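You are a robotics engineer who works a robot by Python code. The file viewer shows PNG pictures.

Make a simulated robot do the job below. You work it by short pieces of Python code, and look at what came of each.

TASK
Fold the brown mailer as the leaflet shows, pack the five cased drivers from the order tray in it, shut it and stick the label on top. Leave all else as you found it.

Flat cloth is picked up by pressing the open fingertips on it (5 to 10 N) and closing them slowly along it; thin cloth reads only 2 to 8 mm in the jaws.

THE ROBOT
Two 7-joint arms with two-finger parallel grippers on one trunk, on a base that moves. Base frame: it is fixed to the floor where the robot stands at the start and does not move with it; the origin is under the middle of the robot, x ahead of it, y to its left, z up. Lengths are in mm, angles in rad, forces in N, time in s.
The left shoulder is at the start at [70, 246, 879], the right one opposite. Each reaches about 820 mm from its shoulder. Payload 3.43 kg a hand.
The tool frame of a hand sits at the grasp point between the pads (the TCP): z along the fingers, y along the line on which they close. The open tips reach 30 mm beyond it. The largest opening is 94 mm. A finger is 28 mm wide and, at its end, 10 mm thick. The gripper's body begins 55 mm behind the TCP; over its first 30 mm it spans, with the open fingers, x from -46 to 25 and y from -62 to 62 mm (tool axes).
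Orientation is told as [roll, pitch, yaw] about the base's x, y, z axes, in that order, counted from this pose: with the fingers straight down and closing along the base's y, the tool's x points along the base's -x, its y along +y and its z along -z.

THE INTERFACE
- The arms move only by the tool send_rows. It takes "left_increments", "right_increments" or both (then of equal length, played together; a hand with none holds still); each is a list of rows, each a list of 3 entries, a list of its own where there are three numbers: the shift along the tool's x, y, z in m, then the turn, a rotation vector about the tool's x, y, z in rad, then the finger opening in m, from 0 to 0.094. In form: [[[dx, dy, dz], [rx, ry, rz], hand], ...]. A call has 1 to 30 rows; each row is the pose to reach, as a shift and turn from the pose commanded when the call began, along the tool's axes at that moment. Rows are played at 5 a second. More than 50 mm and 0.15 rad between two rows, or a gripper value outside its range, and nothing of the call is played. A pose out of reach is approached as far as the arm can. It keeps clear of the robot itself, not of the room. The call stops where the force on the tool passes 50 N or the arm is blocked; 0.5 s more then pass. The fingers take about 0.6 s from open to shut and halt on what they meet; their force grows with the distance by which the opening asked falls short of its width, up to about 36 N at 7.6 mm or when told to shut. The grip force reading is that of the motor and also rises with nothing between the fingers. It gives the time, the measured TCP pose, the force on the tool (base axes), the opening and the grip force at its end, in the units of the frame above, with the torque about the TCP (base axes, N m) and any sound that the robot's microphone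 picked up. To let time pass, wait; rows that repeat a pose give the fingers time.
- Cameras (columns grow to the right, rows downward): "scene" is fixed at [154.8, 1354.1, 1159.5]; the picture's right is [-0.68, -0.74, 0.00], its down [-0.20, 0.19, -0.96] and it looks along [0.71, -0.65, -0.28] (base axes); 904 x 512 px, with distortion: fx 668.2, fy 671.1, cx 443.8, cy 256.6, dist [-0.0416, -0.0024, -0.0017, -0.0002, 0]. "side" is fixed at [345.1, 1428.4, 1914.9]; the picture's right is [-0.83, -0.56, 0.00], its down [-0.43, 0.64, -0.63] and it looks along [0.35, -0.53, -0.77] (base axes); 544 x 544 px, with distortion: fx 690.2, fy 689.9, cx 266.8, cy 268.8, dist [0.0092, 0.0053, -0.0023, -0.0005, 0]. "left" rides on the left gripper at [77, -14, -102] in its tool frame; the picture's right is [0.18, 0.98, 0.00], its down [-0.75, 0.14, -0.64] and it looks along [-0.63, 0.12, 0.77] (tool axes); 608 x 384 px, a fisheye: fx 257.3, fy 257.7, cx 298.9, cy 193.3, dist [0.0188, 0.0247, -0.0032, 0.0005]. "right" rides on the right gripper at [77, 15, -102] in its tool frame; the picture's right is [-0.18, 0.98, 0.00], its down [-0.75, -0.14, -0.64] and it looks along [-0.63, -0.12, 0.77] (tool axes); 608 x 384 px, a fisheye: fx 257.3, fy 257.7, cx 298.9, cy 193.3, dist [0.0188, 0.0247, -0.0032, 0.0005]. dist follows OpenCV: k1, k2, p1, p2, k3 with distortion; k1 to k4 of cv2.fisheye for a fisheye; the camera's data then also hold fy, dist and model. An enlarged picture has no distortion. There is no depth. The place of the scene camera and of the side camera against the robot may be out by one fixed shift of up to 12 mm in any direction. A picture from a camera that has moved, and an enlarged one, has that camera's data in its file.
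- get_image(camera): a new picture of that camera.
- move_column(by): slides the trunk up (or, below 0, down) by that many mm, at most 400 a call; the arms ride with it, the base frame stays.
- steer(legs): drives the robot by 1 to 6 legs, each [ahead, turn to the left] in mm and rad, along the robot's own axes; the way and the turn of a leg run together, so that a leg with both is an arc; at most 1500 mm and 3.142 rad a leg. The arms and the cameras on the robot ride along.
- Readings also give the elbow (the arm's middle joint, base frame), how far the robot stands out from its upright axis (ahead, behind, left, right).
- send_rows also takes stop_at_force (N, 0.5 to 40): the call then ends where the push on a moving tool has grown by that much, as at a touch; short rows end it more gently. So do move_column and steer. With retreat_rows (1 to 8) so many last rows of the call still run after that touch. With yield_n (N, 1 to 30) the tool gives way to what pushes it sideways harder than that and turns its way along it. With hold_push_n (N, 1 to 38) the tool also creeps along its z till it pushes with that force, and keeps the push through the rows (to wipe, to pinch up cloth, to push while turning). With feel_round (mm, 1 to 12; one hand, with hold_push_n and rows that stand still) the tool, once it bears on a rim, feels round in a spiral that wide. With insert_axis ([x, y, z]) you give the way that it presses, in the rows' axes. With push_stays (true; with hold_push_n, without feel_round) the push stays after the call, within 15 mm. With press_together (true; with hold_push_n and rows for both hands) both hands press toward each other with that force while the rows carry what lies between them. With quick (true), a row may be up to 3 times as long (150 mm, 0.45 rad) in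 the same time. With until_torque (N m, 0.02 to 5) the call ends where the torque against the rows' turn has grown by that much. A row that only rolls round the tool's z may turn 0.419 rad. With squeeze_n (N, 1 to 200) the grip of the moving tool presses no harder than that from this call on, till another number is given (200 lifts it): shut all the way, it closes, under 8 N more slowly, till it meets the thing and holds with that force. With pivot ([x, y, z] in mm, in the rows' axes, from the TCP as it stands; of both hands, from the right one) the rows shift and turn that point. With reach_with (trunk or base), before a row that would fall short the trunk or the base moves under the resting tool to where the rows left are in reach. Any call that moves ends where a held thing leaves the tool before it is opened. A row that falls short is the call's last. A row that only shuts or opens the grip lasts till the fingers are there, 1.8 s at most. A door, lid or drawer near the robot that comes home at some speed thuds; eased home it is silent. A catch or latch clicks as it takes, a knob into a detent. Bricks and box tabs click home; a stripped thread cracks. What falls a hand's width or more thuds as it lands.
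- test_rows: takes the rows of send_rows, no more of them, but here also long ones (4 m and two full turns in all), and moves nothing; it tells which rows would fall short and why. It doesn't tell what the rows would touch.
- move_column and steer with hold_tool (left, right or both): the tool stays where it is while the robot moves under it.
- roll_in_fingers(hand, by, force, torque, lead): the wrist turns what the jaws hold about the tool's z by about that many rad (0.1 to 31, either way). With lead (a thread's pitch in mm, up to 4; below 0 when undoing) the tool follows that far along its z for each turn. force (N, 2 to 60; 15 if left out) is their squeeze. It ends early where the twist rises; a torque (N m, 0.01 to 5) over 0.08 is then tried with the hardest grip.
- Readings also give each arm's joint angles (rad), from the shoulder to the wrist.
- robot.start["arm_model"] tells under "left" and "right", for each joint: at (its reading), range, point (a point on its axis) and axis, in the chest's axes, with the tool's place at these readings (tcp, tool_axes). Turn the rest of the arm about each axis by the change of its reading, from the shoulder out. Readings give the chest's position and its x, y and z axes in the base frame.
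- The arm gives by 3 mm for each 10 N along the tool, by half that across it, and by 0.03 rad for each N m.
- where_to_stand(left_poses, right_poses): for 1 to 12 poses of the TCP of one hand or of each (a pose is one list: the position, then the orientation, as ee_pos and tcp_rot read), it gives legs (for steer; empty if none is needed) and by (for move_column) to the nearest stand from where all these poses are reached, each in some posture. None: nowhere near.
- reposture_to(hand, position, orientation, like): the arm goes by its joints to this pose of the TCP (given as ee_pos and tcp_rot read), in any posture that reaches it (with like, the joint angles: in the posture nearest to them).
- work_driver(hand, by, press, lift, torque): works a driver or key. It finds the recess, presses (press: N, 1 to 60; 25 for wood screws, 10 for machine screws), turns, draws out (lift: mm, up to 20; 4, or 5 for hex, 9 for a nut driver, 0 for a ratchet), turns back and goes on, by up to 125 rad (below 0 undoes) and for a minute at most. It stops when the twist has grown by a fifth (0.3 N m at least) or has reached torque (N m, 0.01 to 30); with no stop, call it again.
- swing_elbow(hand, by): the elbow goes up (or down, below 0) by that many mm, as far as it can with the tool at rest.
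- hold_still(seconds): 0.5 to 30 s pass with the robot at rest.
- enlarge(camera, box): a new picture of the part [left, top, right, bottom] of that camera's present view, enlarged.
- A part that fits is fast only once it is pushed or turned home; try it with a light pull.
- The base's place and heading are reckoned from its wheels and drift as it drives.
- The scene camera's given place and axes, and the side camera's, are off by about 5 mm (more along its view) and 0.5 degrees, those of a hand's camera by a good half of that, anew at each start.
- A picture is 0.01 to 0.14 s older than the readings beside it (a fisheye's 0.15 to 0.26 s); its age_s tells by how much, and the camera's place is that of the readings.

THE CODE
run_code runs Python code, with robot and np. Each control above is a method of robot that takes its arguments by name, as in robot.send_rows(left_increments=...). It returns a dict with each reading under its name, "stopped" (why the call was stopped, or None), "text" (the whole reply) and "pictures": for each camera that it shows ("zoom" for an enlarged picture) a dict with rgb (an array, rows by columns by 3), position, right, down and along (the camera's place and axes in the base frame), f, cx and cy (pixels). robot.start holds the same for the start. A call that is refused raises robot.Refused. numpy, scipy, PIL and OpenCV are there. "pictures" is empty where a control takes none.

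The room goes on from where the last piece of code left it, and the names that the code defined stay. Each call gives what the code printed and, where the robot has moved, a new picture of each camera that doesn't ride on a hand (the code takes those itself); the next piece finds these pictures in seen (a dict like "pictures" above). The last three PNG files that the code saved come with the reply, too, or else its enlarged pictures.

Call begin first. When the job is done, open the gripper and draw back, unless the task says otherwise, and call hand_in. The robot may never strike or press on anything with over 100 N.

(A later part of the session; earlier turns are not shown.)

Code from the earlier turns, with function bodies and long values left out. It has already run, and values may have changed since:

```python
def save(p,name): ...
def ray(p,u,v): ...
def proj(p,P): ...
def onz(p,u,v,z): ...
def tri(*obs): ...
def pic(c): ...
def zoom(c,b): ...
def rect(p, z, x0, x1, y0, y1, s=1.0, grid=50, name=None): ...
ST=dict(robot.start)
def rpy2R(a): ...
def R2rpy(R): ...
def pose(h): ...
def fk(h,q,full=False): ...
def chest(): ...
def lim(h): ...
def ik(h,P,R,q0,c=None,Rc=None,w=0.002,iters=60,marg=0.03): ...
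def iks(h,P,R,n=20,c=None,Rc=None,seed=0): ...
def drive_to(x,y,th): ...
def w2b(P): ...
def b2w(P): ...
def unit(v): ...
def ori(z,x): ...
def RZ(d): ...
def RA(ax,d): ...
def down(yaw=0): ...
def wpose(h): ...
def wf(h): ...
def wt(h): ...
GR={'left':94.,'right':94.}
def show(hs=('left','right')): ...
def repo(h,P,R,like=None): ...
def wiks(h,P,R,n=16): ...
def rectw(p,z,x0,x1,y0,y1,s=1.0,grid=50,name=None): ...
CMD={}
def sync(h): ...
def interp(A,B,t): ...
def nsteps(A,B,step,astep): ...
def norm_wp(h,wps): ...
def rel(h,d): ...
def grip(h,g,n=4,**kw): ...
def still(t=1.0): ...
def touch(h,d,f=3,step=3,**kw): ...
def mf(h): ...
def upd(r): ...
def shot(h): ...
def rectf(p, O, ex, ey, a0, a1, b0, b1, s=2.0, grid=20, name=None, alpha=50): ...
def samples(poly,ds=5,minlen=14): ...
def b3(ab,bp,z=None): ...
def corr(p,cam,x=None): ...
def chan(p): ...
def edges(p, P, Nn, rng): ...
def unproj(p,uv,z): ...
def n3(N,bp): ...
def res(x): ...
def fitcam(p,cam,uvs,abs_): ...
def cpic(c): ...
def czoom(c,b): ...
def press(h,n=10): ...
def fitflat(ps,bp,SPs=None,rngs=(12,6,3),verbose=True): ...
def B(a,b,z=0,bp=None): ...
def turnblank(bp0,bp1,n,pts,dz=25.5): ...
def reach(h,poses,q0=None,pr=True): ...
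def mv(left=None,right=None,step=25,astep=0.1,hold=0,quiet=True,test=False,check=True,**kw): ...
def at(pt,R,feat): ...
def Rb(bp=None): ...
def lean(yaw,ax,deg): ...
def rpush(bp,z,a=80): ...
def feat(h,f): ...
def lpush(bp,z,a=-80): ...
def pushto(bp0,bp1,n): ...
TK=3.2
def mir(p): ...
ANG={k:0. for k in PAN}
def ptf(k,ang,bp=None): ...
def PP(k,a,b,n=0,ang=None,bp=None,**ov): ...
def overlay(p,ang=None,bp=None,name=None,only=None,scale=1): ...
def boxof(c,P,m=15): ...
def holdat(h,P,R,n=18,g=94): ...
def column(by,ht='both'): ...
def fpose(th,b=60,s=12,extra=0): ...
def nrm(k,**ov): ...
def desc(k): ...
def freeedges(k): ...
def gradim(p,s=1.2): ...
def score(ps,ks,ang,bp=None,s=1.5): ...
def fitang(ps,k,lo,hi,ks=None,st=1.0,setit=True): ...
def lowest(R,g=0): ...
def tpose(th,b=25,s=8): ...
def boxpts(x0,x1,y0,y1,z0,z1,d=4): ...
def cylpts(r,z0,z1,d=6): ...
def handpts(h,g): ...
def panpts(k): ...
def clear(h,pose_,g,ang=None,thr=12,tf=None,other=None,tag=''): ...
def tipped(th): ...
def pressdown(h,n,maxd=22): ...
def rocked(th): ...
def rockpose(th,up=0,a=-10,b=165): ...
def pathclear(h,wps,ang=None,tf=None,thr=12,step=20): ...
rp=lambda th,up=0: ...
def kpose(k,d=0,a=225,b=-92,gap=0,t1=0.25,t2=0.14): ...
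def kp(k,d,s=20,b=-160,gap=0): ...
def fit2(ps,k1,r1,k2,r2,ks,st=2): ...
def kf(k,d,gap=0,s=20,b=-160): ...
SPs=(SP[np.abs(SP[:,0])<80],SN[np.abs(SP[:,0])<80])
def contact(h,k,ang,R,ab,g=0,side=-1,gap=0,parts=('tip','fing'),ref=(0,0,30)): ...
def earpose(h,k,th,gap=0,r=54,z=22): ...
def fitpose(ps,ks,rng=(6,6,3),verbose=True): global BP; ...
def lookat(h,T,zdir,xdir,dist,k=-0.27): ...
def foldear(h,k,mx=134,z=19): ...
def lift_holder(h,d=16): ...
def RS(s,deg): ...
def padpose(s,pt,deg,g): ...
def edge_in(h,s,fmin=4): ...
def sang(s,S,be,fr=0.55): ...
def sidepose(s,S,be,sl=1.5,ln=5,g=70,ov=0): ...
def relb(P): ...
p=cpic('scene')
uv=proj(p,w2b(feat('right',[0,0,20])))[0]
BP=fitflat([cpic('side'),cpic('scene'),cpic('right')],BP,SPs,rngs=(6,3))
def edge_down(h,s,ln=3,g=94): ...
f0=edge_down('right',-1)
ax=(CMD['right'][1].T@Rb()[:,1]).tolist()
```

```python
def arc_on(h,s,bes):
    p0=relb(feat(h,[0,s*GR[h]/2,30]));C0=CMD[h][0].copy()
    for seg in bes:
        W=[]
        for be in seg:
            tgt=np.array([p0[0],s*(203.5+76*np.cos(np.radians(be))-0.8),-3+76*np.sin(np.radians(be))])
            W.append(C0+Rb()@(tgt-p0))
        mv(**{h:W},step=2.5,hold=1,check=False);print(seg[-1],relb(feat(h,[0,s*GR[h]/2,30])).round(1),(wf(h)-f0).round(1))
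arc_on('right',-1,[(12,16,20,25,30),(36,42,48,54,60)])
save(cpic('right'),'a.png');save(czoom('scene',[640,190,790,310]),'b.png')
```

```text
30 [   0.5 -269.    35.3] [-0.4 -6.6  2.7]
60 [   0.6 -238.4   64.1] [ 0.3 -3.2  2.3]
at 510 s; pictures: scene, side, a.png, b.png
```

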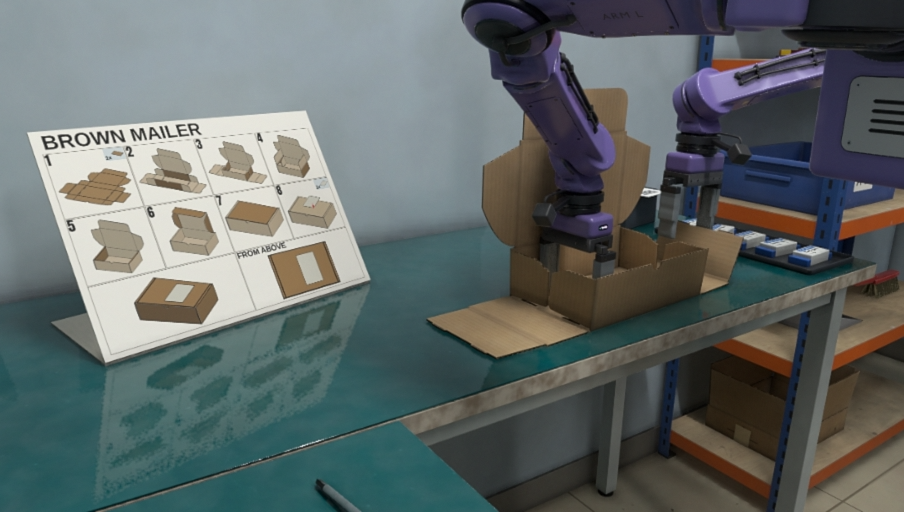

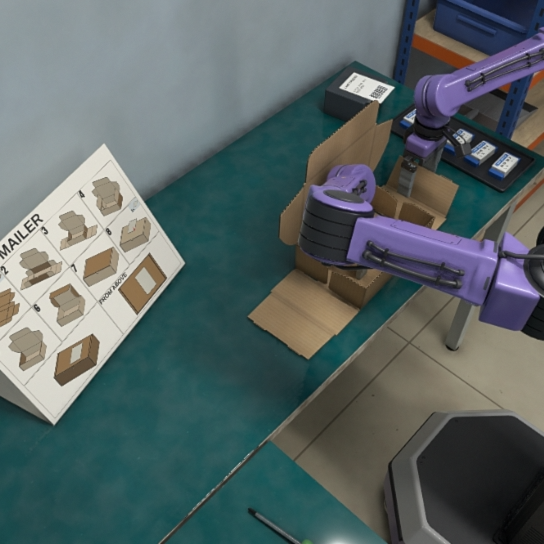

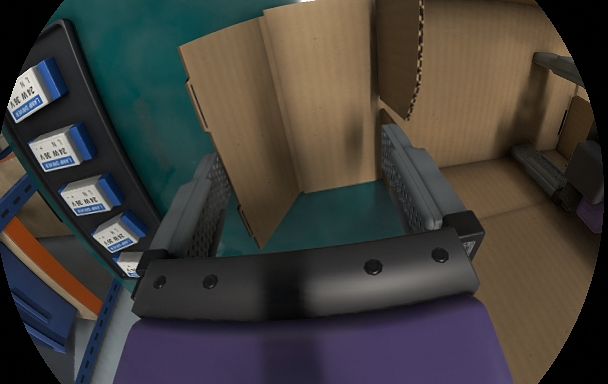

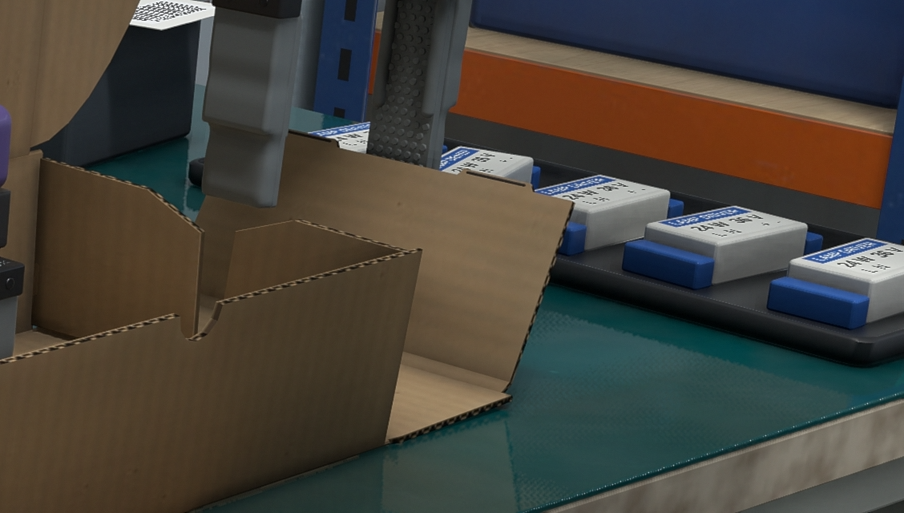

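```python
def facepose(s,S,be,r=58,ln=20,g=30,gap=0):
    n='L' if s>0 else 'R';pt=PP('I'+n,0,s*(206.5+r),-TK/2-gap,sang(s,S,be));R=RS(s,ln)
    return (at(pt,R,[0,s*g/2,30]),R,g)
def bite(h,s):
    sync(h);g=GR[h];P=feat(h,[0,s*g/2,30])
    W=[(at(P,RS(s,l),[0,s*g/2,30]),RS(s,l)) for l in(8,14,20)]
    mv(**{h:W},step=5,astep=0.05,hold=1);print((wf(h)-f0).round(1))
    mv(**{h:[facepose(s,1,66,66,20,g),facepose(s,2,68,58,20,g)]},step=4,hold=2);print((wf(h)-f0).round(1))
UP=[(8,66,94),(16,63,86),(25,60,76),(35,58,66),(45,57,56),(55,56,46),(65,56,36),(75,56,30),(83,56,30),(90,57,30)]
for S,be,g in UP[::2]+[(90,57,30),(90,80,30),(90,105,30)]:
    clear('right',facepose(-1,S,be,g=g),g,sang(-1,S,be),tag=(S,be),other=('left',wpose('left'),94))
bite('right',-1)
for seg in(UP[:4],UP[4:7],UP[7:]):
    mv(right=[facepose(-1,S,be,g=g) for S,be,g in seg],step=5,hold=2);print(seg[-1],(mf('right')-f0).round(1),mf('left').round(1))
A=sang(-1,90,57)
overlay(cpic('right'),A,name='a.png',scale=1.6);overlay(czoom('scene',[580,160,790,320]),A,name='b.png')
```

```text
(8, 66) right tip-IR 0, hands 129
(25, 60) right tip-IR 0, hands 128
(45, 57) right tip-IR 0, hands 112
(65, 56) right tip-IR 0, hands 82
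(83, 56) right tip-IR 0, hands 46
(90, 57) right tip-IR 0, hands 31
(90, 80) right tip-IR -1, hands 21
(90, 105) right tip-IR -1, hands 20
[ 0.2 -0.7 -0.7]
[-1.6 -1.5  1.9]
(35, 58, 66) [ 0.  -1.3  0. ] [ 2.  3. 24.]
(65, 56, 36) [ 0.5 -0.7  0.6] [ 2.2  2.9 24. ]
(90, 57, 30) [ 0.1 -1.3  1.3] [ 2.1  3.5 23.9]
at 522 s; pictures: scene, side, a.png, b.png
```

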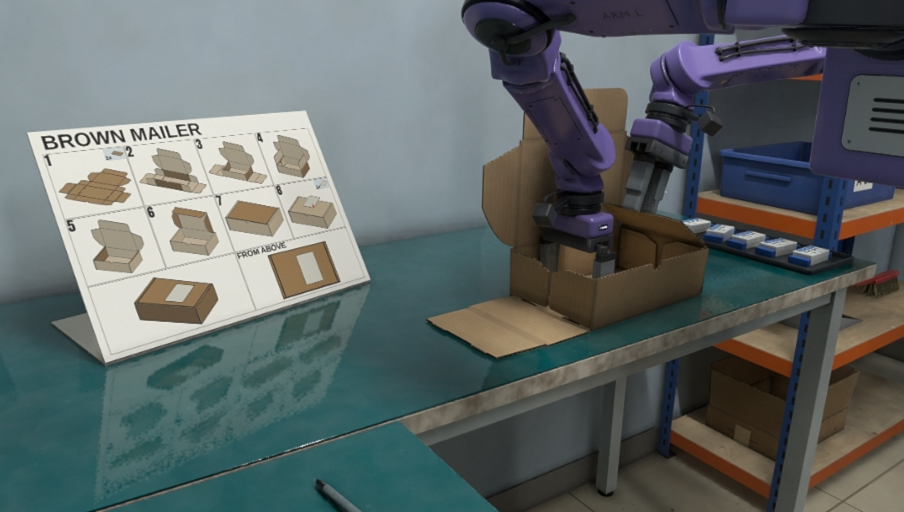

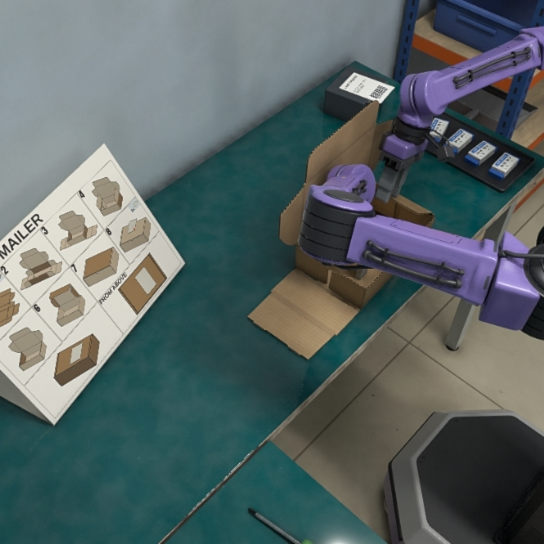

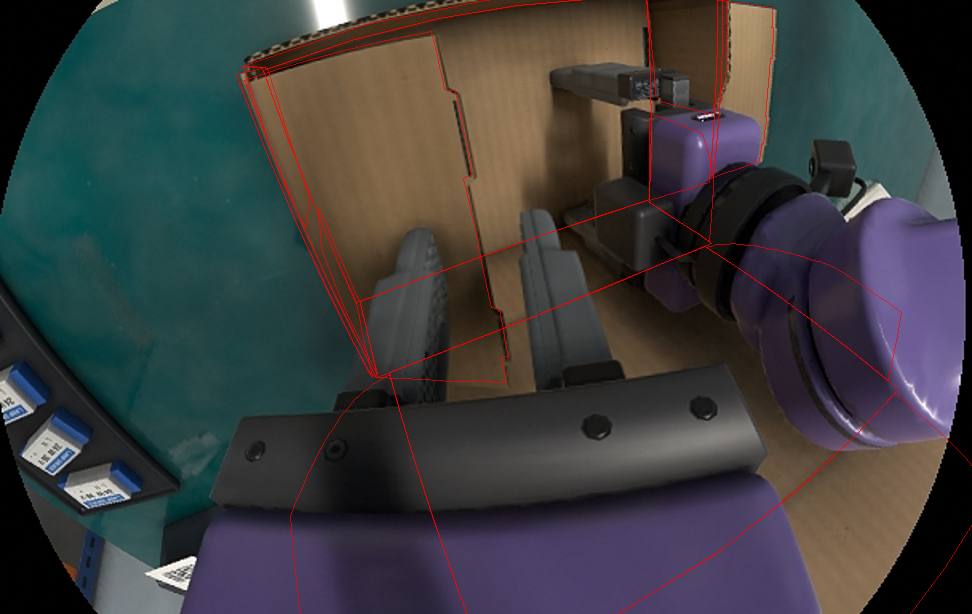

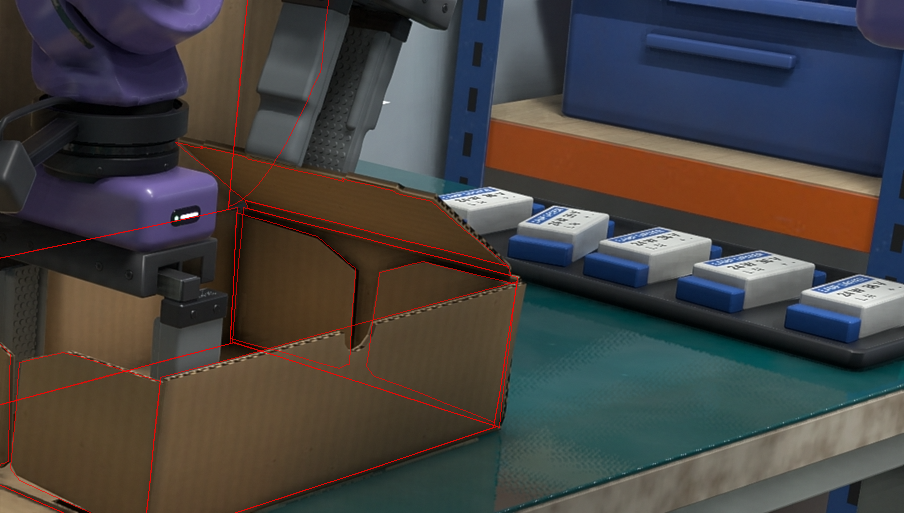

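```python
for seg in((68,80),(90,98),(108,118)):
    mv(right=[facepose(-1,90,be,ln=22) for be in seg],step=5,hold=2);print(seg[-1],(mf('right')-f0).round(1),mf('left').round(1))
    if np.linalg.norm(mf('right')-f0)>8:break
A=sang(-1,90,seg[-1])
overlay(cpic('right'),A,name='a.png',scale=1.6);overlay(czoom('scene',[580,160,790,320]),A,name='b.png')
```

```text
80 [1.4 1.  3.6] [ 2.9  2.  24.1]
98 [2.2 0.9 3.1] [ 1.9  2.4 24.3]
118 [-2.3 -0.2  2.2] [ 3.1  2.3 23.1]
at 527 s; pictures: scene, side, a.png, b.png
```

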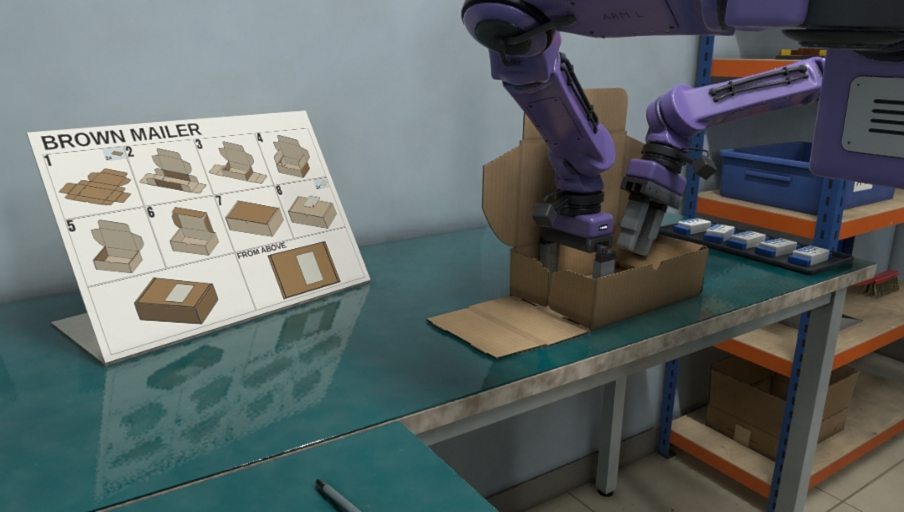

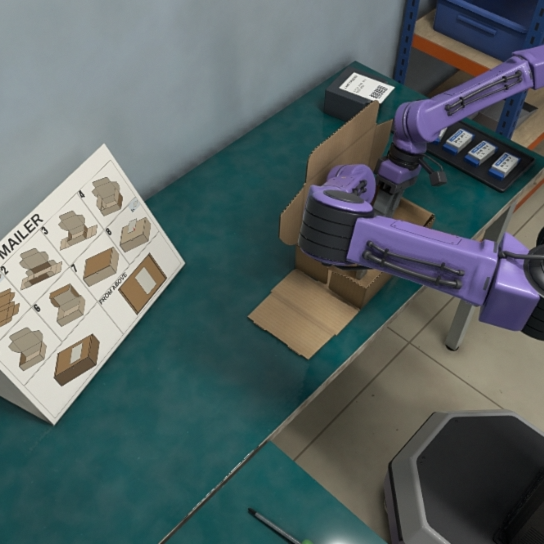

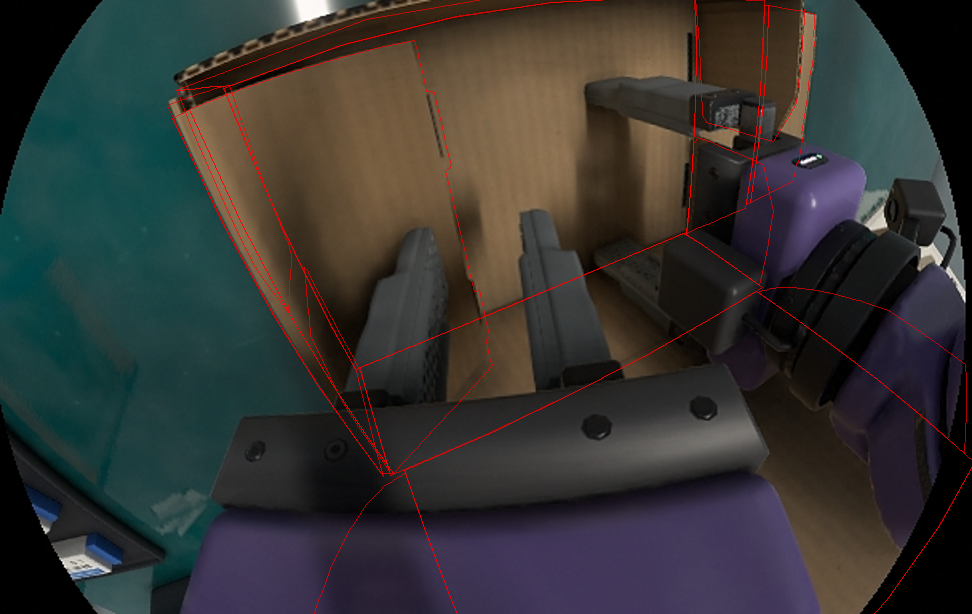

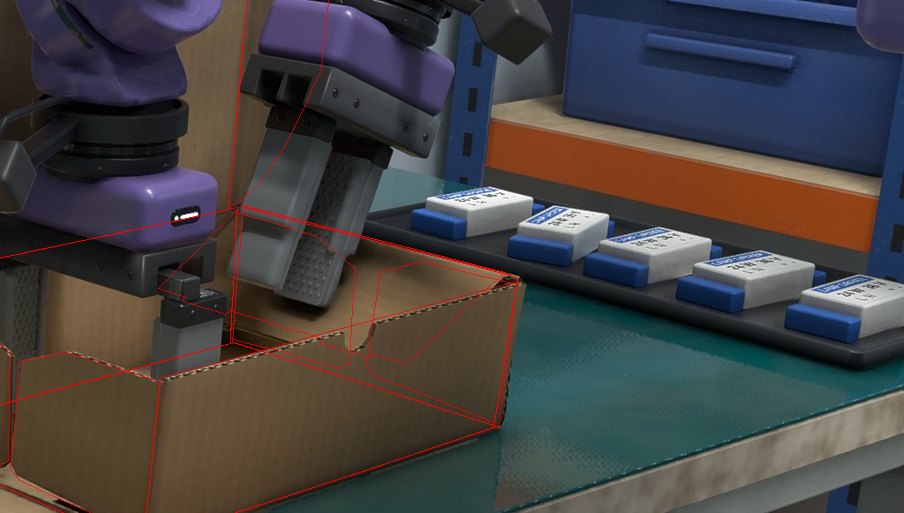

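```python
mv(right=[facepose(-1,90,be,ln=18) for be in(124,130)],step=5,hold=2);print((mf('right')-f0).round(1))
mv(right=[facepose(-1,S,be,ln=20) for S,be in((90,115),(88,100),(80,90),(70,82),(60,76))]+[facepose(-1,55,70,gap=15)],step=8,hold=3)
ps=[cpic('right'),czoom('scene',[580,160,790,320])]
def fitside(ps,s,Sr,Ar,st=2):
    n='L' if s>0 else 'R';best=(-1,)
    for S in np.arange(Sr[0],Sr[1]+.1,st):
        for A in np.arange(Ar[0],Ar[1]+.1,st):
            sc=score(ps,['S'+n,'I'+n],sang(s,S,A-S),s=2.5)
            if sc>best[0]:best=(sc,S,A-S)
    print('S',best[1],'beta',best[2]);ANG.update(sang(s,best[1],best[2]));return best[1:]
fitside(ps,-1,(50,90),(130,190));overlay(ps[0],name='a.png',scale=1.6);overlay(ps[1],name='b.png')
```

```text
[1.2 0.6 3. ]
S 68.0 beta 86.0
at 533 s; pictures: scene, side, a.png, b.png
```

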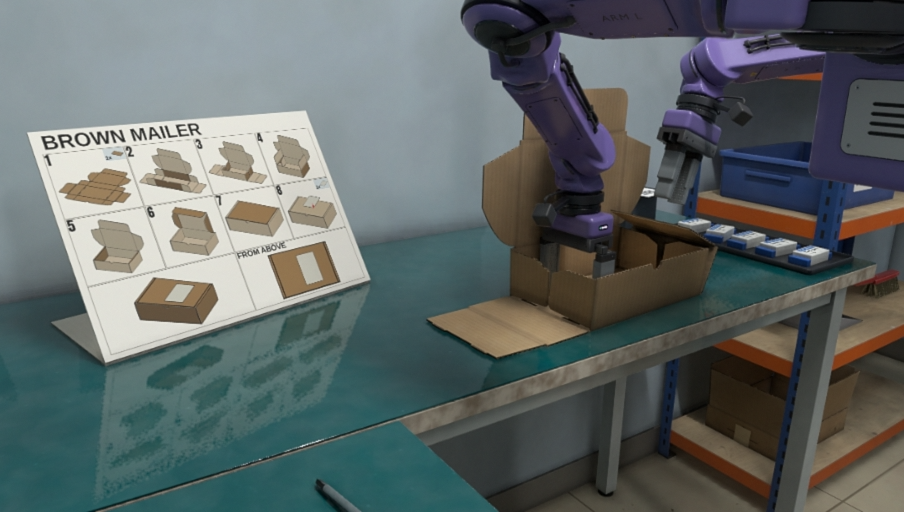

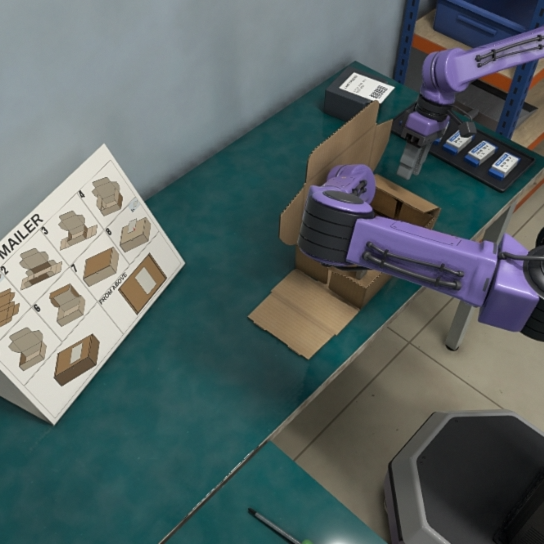

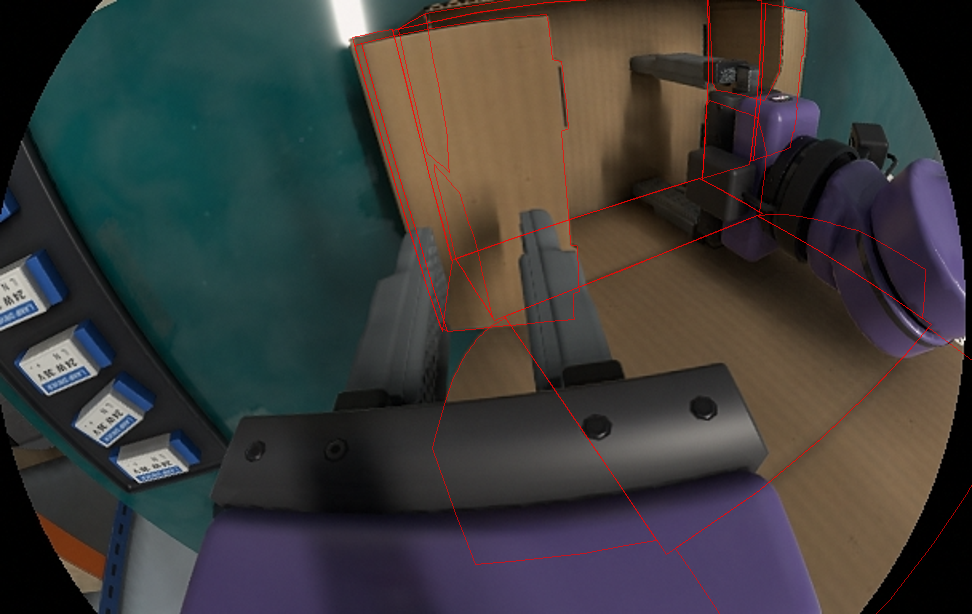

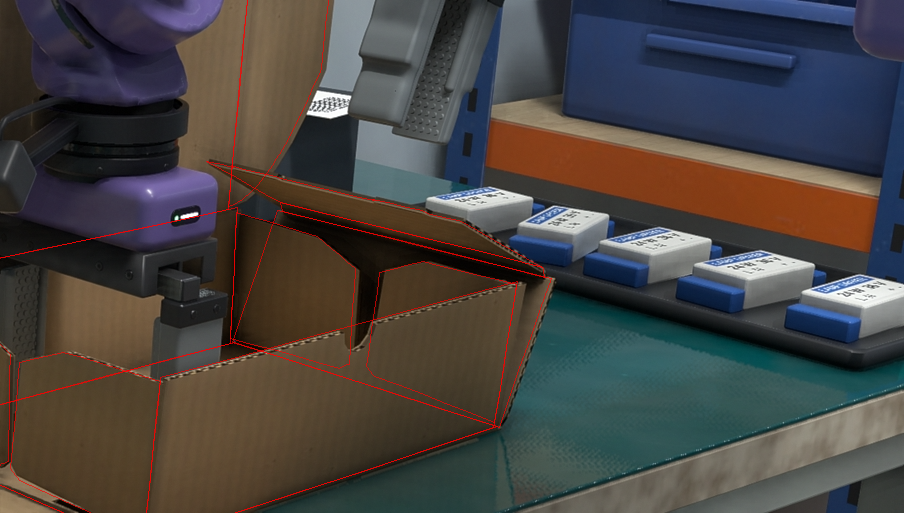

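```python
def pin(s,S,be,r,zA,gapA=0.5,gapB=0,a=0):
    n='L' if s>0 else 'R';A_=sang(s,S,be,0.5)
    A=PP('S'+n,a,s*(125+zA),-TK/2-gapA,A_);Bp=PP('I'+n,a,s*(206.5+r),-TK/2-gapB,A_)
    d=relb(Bp)-relb(A);g=np.hypot(d[1],d[2]);ln=np.degrees(np.arctan2(d[2],-s*d[1]));R=RS(s,ln)
    return (at(A,R,[0,s*g/2,30]),R,g)
PS=[(68,86,55,66),(78,87,55,64),(86,90,55,60),(90,98,55,53),(90,110,55,44),(90,120,56,38),(90,130,57,33),(90,140,58,27),(90,150,60,22),(90,158,61,18),(90,165,62,15)]
for p_ in PS:
    w=pin(-1,*p_);clear('right',w,w[2],sang(-1,p_[0],p_[1],0.5),tag=(p_,round(w[2]),round(np.degrees(np.arccos(-w[1][2,2])))),thr=8,other=('left',wpose('left'),94))
w0=pin(-1,*PS[0],6,6)
W=[(w0[0]-w0[1][:,2]*40,w0[1],w0[2]),w0];pathclear('right',W,thr=8)
mv(right=W+[pin(-1,*p_) for p_ in PS],test=True)
```

```text
((68, 86, 55, 66), 64, 40) right tip-SR 1, tip-MR 3, tip-IR 0, hands 100
((78, 87, 55, 64), 64, 30) right tip-SR 1, tip-MR 4, tip-IR 0, hands 82
((86, 90, 55, 60), 65, 23) right tip-FR 5, tip-KR 8, tip-SR 1, tip-MR 5, tip-IR 0, hands 70
((90, 98, 55, 53), 65, 18) right tip-FR 1, tip-KR 4, tip-SR 1, tip-MR 8, tip-IR 0, hands 65
((90, 110, 55, 44), 62, 17) right tip-FR 1, tip-KR 4, tip-SR 1, tip-IR 0, hands 65
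((90, 120, 56, 38), 58, 14) right tip-FR 1, tip-KR 4, tip-SR 1, tip-IR 0, fing-SR 8, hands 64
((90, 130, 57, 33), 53, 10) right tip-FR 1, tip-KR 4, tip-SR 1, tip-IR 0, fing-FR 6, fing-SR 6, hands 61
((90, 140, 58, 27), 47, 9) right tip-FR 1, tip-KR 4, tip-SR 1, tip-IR 0, fing-FR 5, fing-SR 5, fing-MR 8, hands 61
((90, 150, 60, 22), 39, 6) right tip-FR 1, tip-KR 4, tip-SR 1, tip-IR 0, fing-FR 4, fing-KR 6, fing-SR 3, fing-MR 6, hands 59
((90, 158, 61, 18), 32, 5) right tip-FR 1, tip-KR 4, tip-SR 1, tip-IR 0, fing-FR 3, fing-KR 6, fing-SR 3, fing-MR 5, hands 61
((90, 165, 62, 15), 26, 4) right tip-FR 1, tip-KR 4, tip-SR 1, tip-IR 0, fing-FR 3, fing-KR 6, fing-SR 3, fing-MR 5, fing-IR 6, hands 63
 seg 1 tip-SR 6, tip-IR 6
pathclear done
every row is in reach
at 533 s; pictures: scene, side
```

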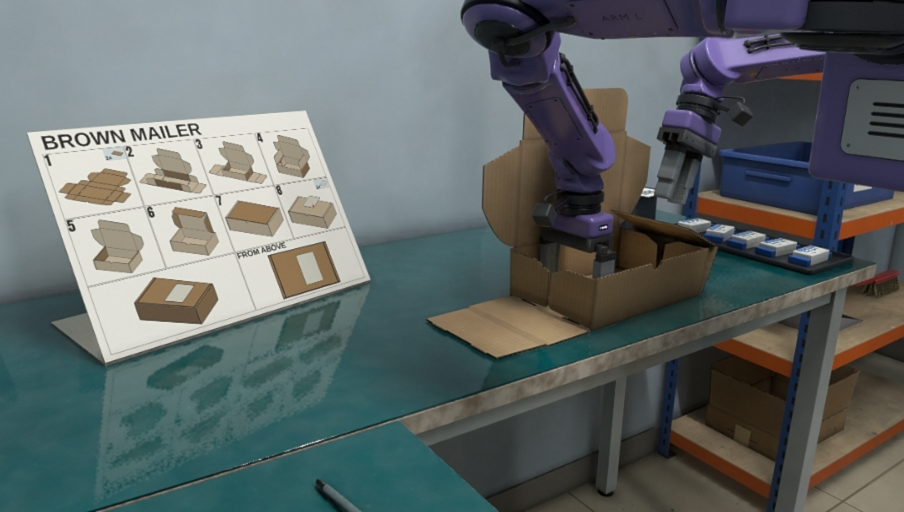

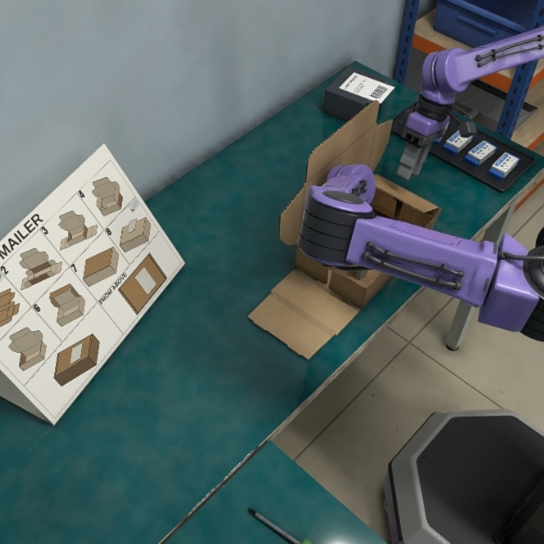

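```python
def pinmove(h,s,plist,**kw):
    W=[];g=GR[h]
    for p_ in plist:
        P,R,g2=pin(s,*p_)
        if abs(g2-g)<3: W+=[(P,R,g)]
        else: W+=[(P,R,g),(P,R,g),(P,R,g2)];g=g2
    r=mv(**{h:W},step=6,astep=0.06,hold=2,**kw);print(plist[-1],(mf(h)-f0).round(1),'w',ST[h+'_width'],'gf',ST[h+'_grasp_force']);return r
w0=pin(-1,*PS[0],6,6)
mv(right=[(w0[0]-w0[1][:,2]*45,w0[1],74),(w0[0],w0[1],74)],step=12,hold=2);f0=mf('right')
pinmove('right',-1,PS[:4]);pinmove('right',-1,PS[4:7])
A=sang(-1,90,130,0.5);overlay(cpic('right'),A,name='c.png',scale=1.6)
if np.linalg.norm(mf('right')-f0)<10:
    pinmove('right',-1,PS[7:9]);pinmove('right',-1,PS[9:]);A=sang(-1,90,165,0.5)
overlay(cpic('right'),A,name='a.png',scale=1.6);overlay(czoom('scene',[580,160,790,320]),A,name='b.png')
```

```text
(90, 98, 55, 53) [ 0.1 -1.3  1.4] w 63.6 gf 0.7
(90, 130, 57, 33) [-0.4 -1.3  1. ] w 53.6 gf 1.3
(90, 150, 60, 22) [-0.5 -1.3  2.3] w 39.7 gf 1.5
(90, 165, 62, 15) [-0.5 -0.8  1.5] w 27.5 gf 7.5
at 549 s; pictures: scene, side, c.png, a.png, b.png
```

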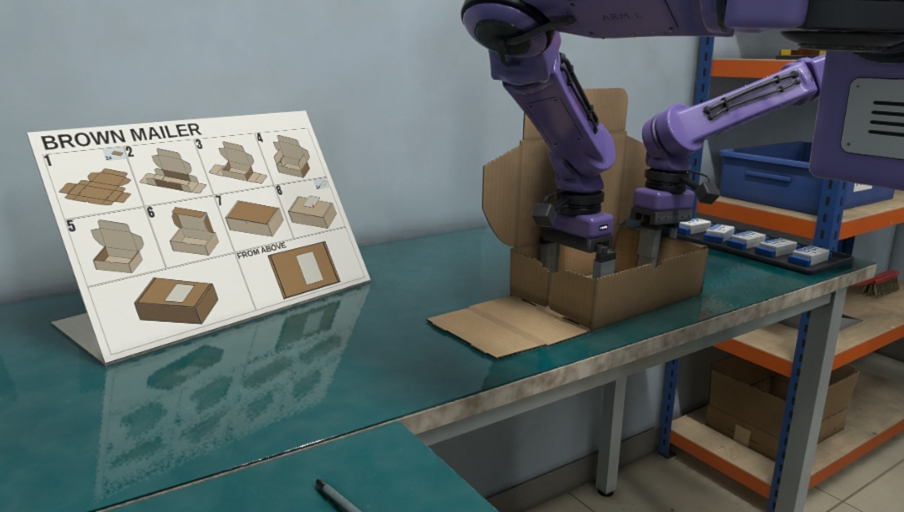

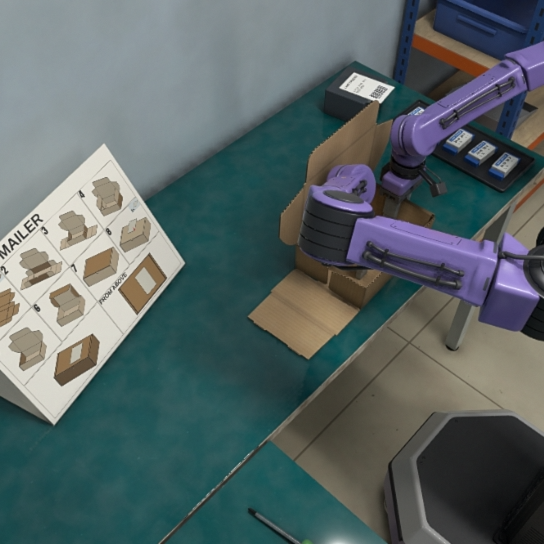

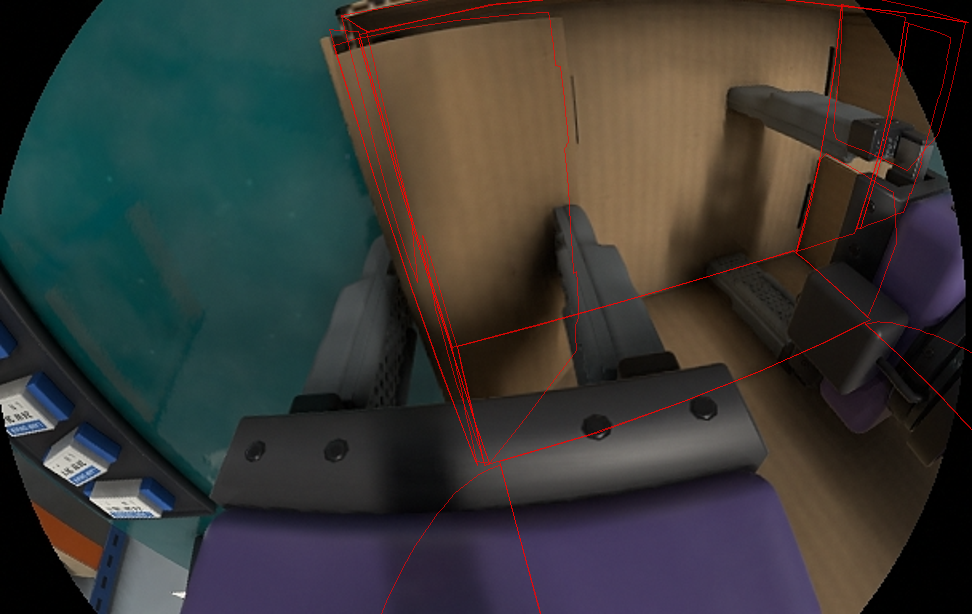

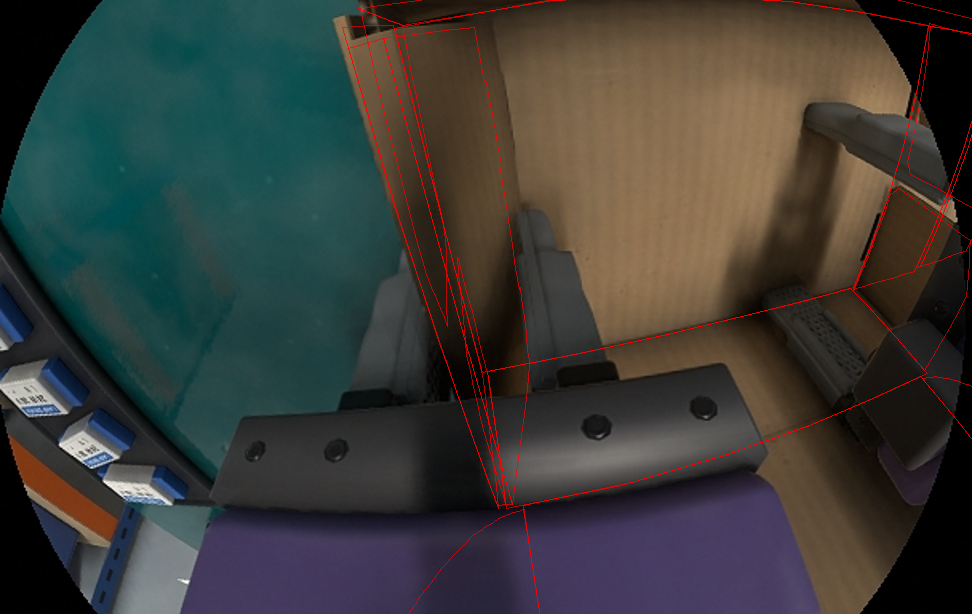

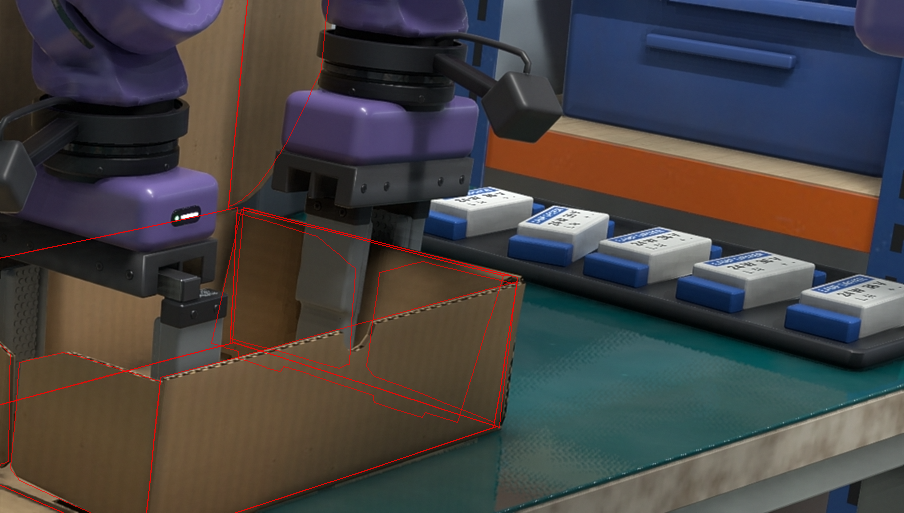

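```python
def pinch(h,s,g,z=13,a=0,o=127.1):
    P=B(a,s*(o-g/2),z+30-TK/2);R=RS(s,0)
    r=mv(**{h:[(P,R,GR[h]),(P,R,GR[h]),(P,R,g)]},step=6,astep=0.04,hold=4);print(g,(mf(h)-f0).round(1),'w',ST[h+'_width'],'gf',ST[h+'_grasp_force']);return r
for g in(22,18,14,10):
    pinch('right',-1,g)
    if ST['right_grasp_force']>25:break
overlay(cpic('right'),sang(-1,90,180,0.5),name='a.png',scale=1.6)
```

```text
22 [-1.7  0.6  6.5] w 26.2 gf 20.1
18 [-0.9  0.6  6.6] w 23.6 gf 22.1
14 [-1.6  2.1  7.2] w 19.6 gf 21.8
10 [-1.4  2.9  8.3] w 16.1 gf 28.0
at 557 s; pictures: scene, side, a.png
```

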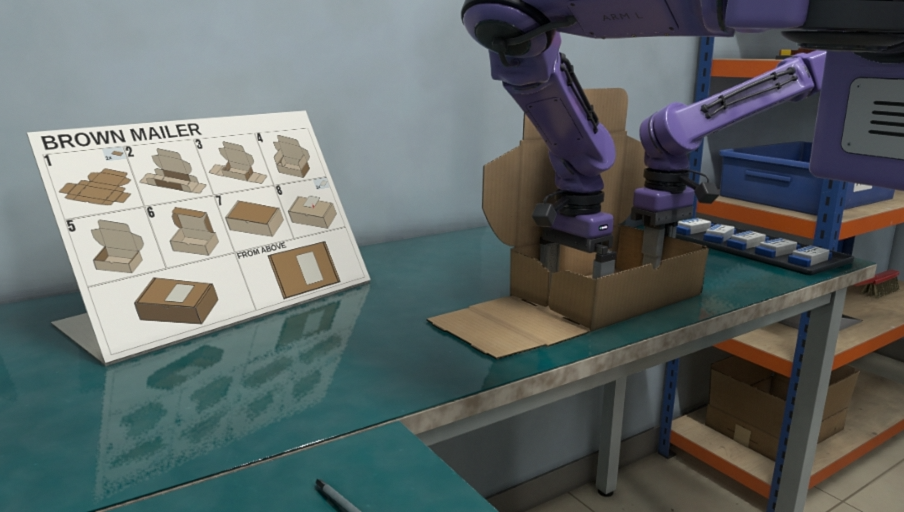

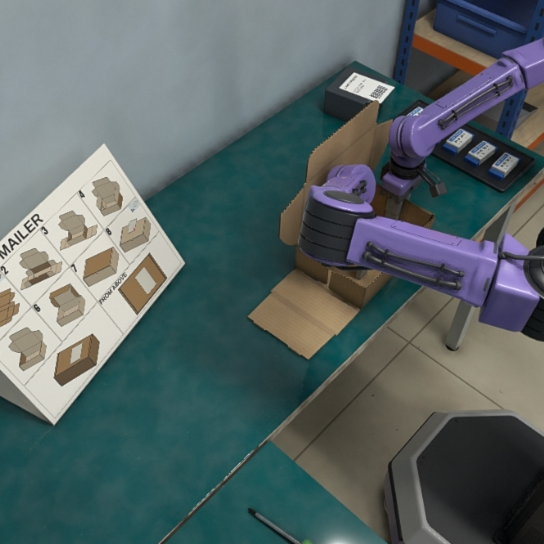

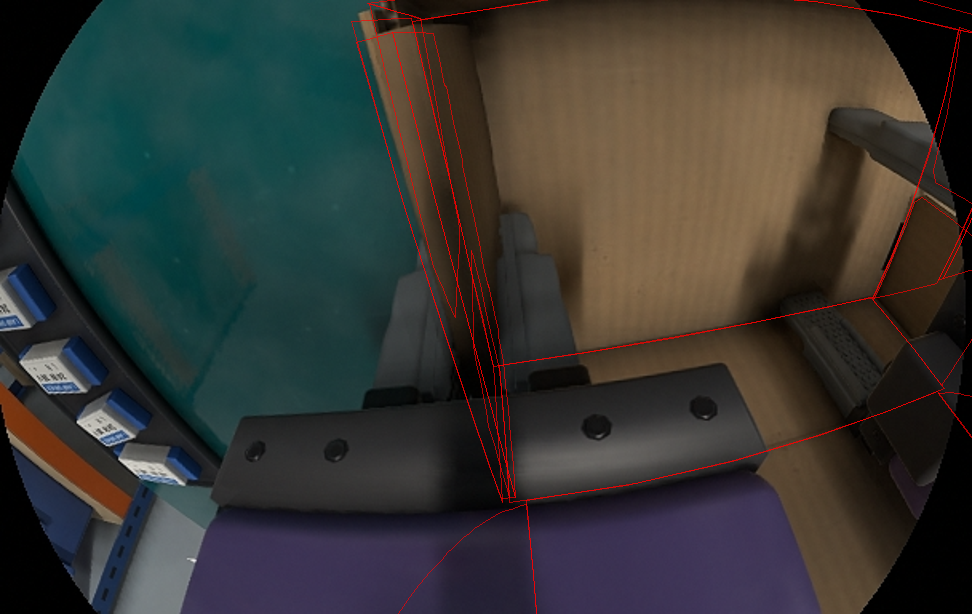

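```python
for g in(6.5,3):
    r=mv(right=[(B(0,-122,13+30-TK/2),None,g)],hold=5);print(g,(mf('right')-f0).round(1),'w',ST['right_width'],'gf',ST['right_grasp_force'])
    if ST['right_width']<10:break
overlay(cpic('right'),sang(-1,90,180,0.5),name='a.png',scale=1.6)
```

```text
6.5 [1.4 2.7 8.4] w 16.0 gf 28.5
3 [1.2 2.5 8.4] w 15.7 gf 26.7
at 559 s; pictures: scene, side, a.png
```

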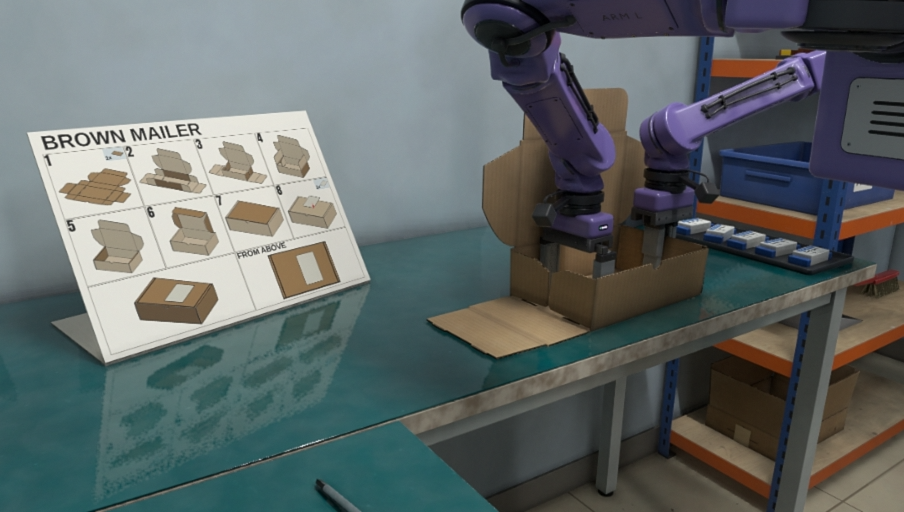

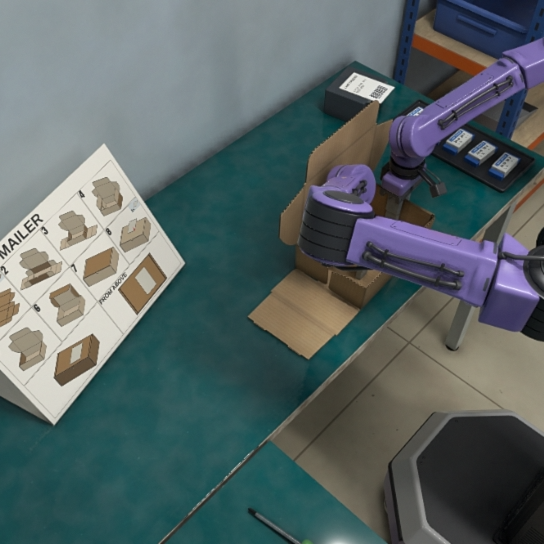

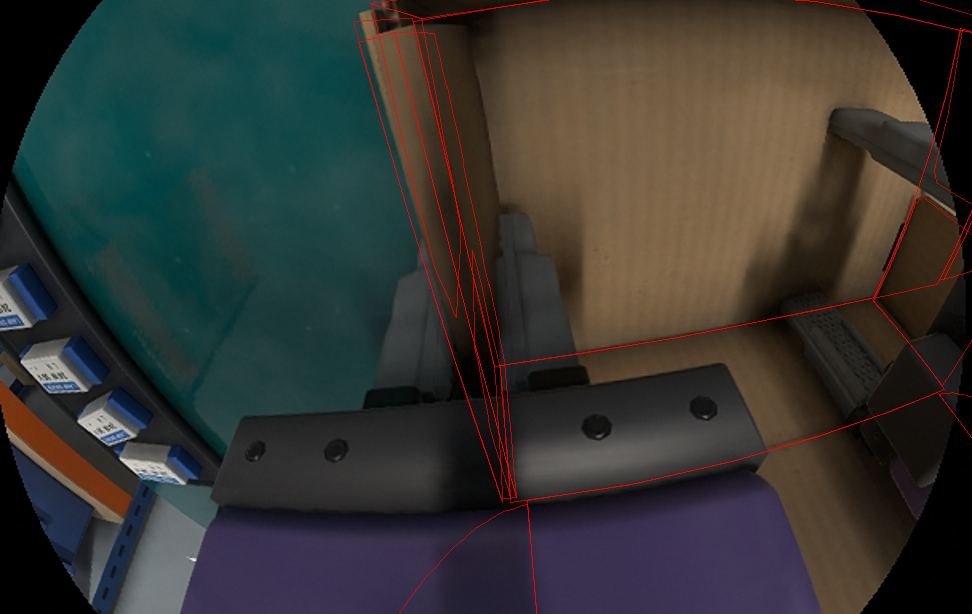

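```python
for i in range(5):
    r=mv(right=[rel('right',[0,0,1.5])],hold=3);print(i,(mf('right')-f0).round(1),'w',ST['right_width'],'gf',ST['right_grasp_force'])
    if ST['right_width']<11 or (mf('right')-f0)[2]<-5:break
overlay(cpic('right'),sang(-1,90,180,0.5),name='a.png',scale=1.6);save(zoom('right',[200,0,340,90]),'b.png')
```

```text
0 [0.2 2.  6.7] w 15.6 gf 26.7
1 [-1.  -0.2  3.7] w 15.1 gf 25.8
2 [-1.4  1.8  0.8] w 15.0 gf 24.6
3 [-0.8  3.  -1.6] w 15.0 gf 24.2
4 [ 2.5  3.3 -5.4] w 13.0 gf 35.0
at 564 s; pictures: scene, side, a.png, b.png
```

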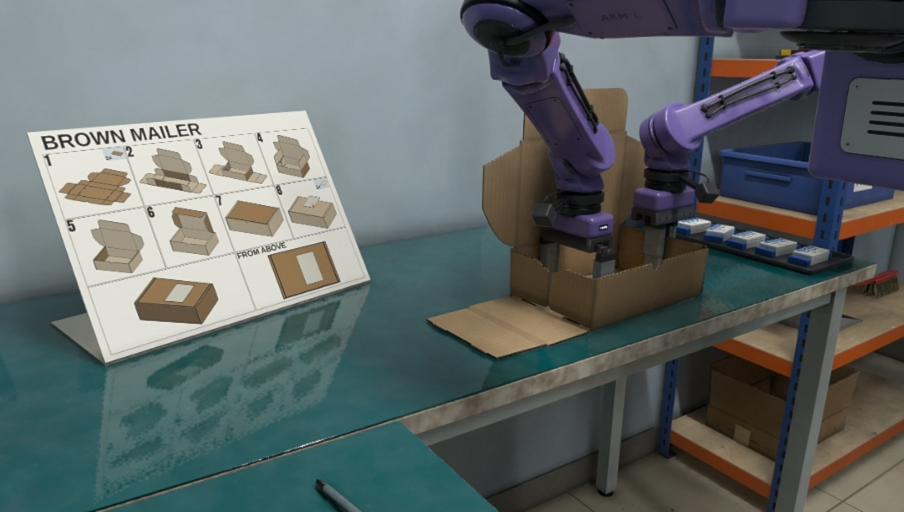

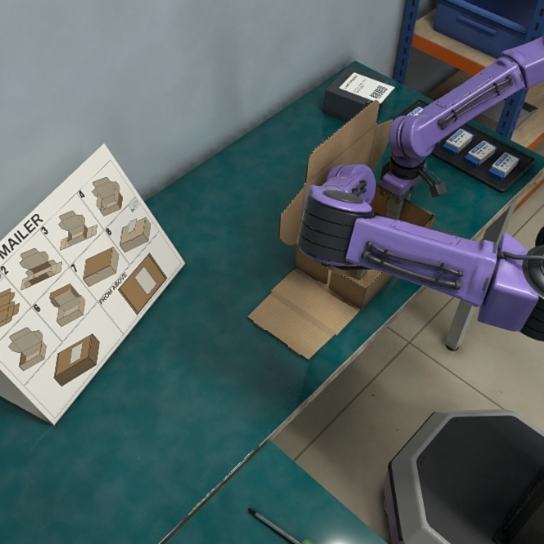

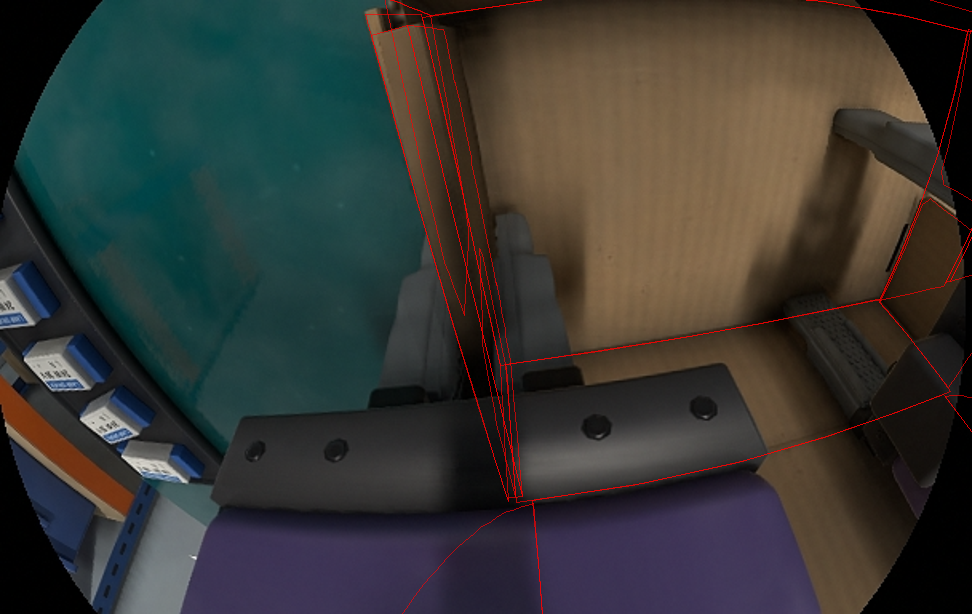

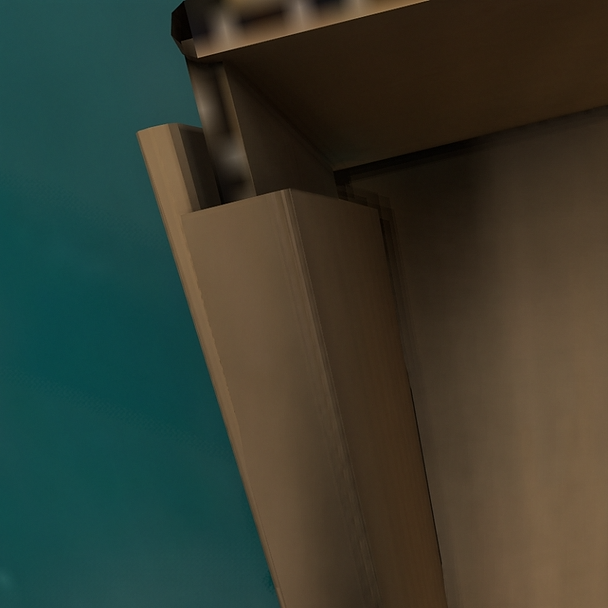

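```python
r=still(1.0);print(r['text'])
save(zoom('right',[200,0,380,120]),'b.png')
```

```text
time: 564.8
left_ee_pos: [746.3, 575.4, 833.3]
left_tcp_rot: [0.0, 0.0, -1.684]
left_ft_force: [0.4, 2.1, 24.9]
left_mean force: [0.15, 1.72, 24.7]
left_torque: [0.09, 0.15, -0.04]
left_width: 93.4
left_grasp_force: 0.0
left_joint angles: [1.607, 0.417, 0.97, 1.578, -1.218, -1.155, -0.061]
left_elbow: [644.8, 838.0, 1206.8]
right_ee_pos: [709.5, 404.7, 849.5]
right_tcp_rot: [0.002, -0.001, -0.117]
right_ft_force: [1.9, 2.5, -6.9]
right_mean force: [2.57, 2.5, -6.5]
right_torque: [-0.17, -0.12, -0.02]
right_width: 12.8
right_grasp_force: 33.5
right_joint angles: [1.44, 0.463, 1.237, 1.607, -1.312, -1.401, 1.541]
right_elbow: [524.4, 155.2, 1166.2]
trunk travel left (down, up): [-791.0, 49.0]
robot x, y, heading: [249.7, 557.2, -0.166]
stands out: [550.0, 272.0, 419.0, 424.0]
chest position: [247.2, 557.6, 1212.5]
chest axes: [[0.9861, -0.1664, 0.0014], [0.1664, 0.9861, -0.0001], [-0.0014, 0.0004, 1.0]]
at 565 s; pictures: scene, side, b.png
```

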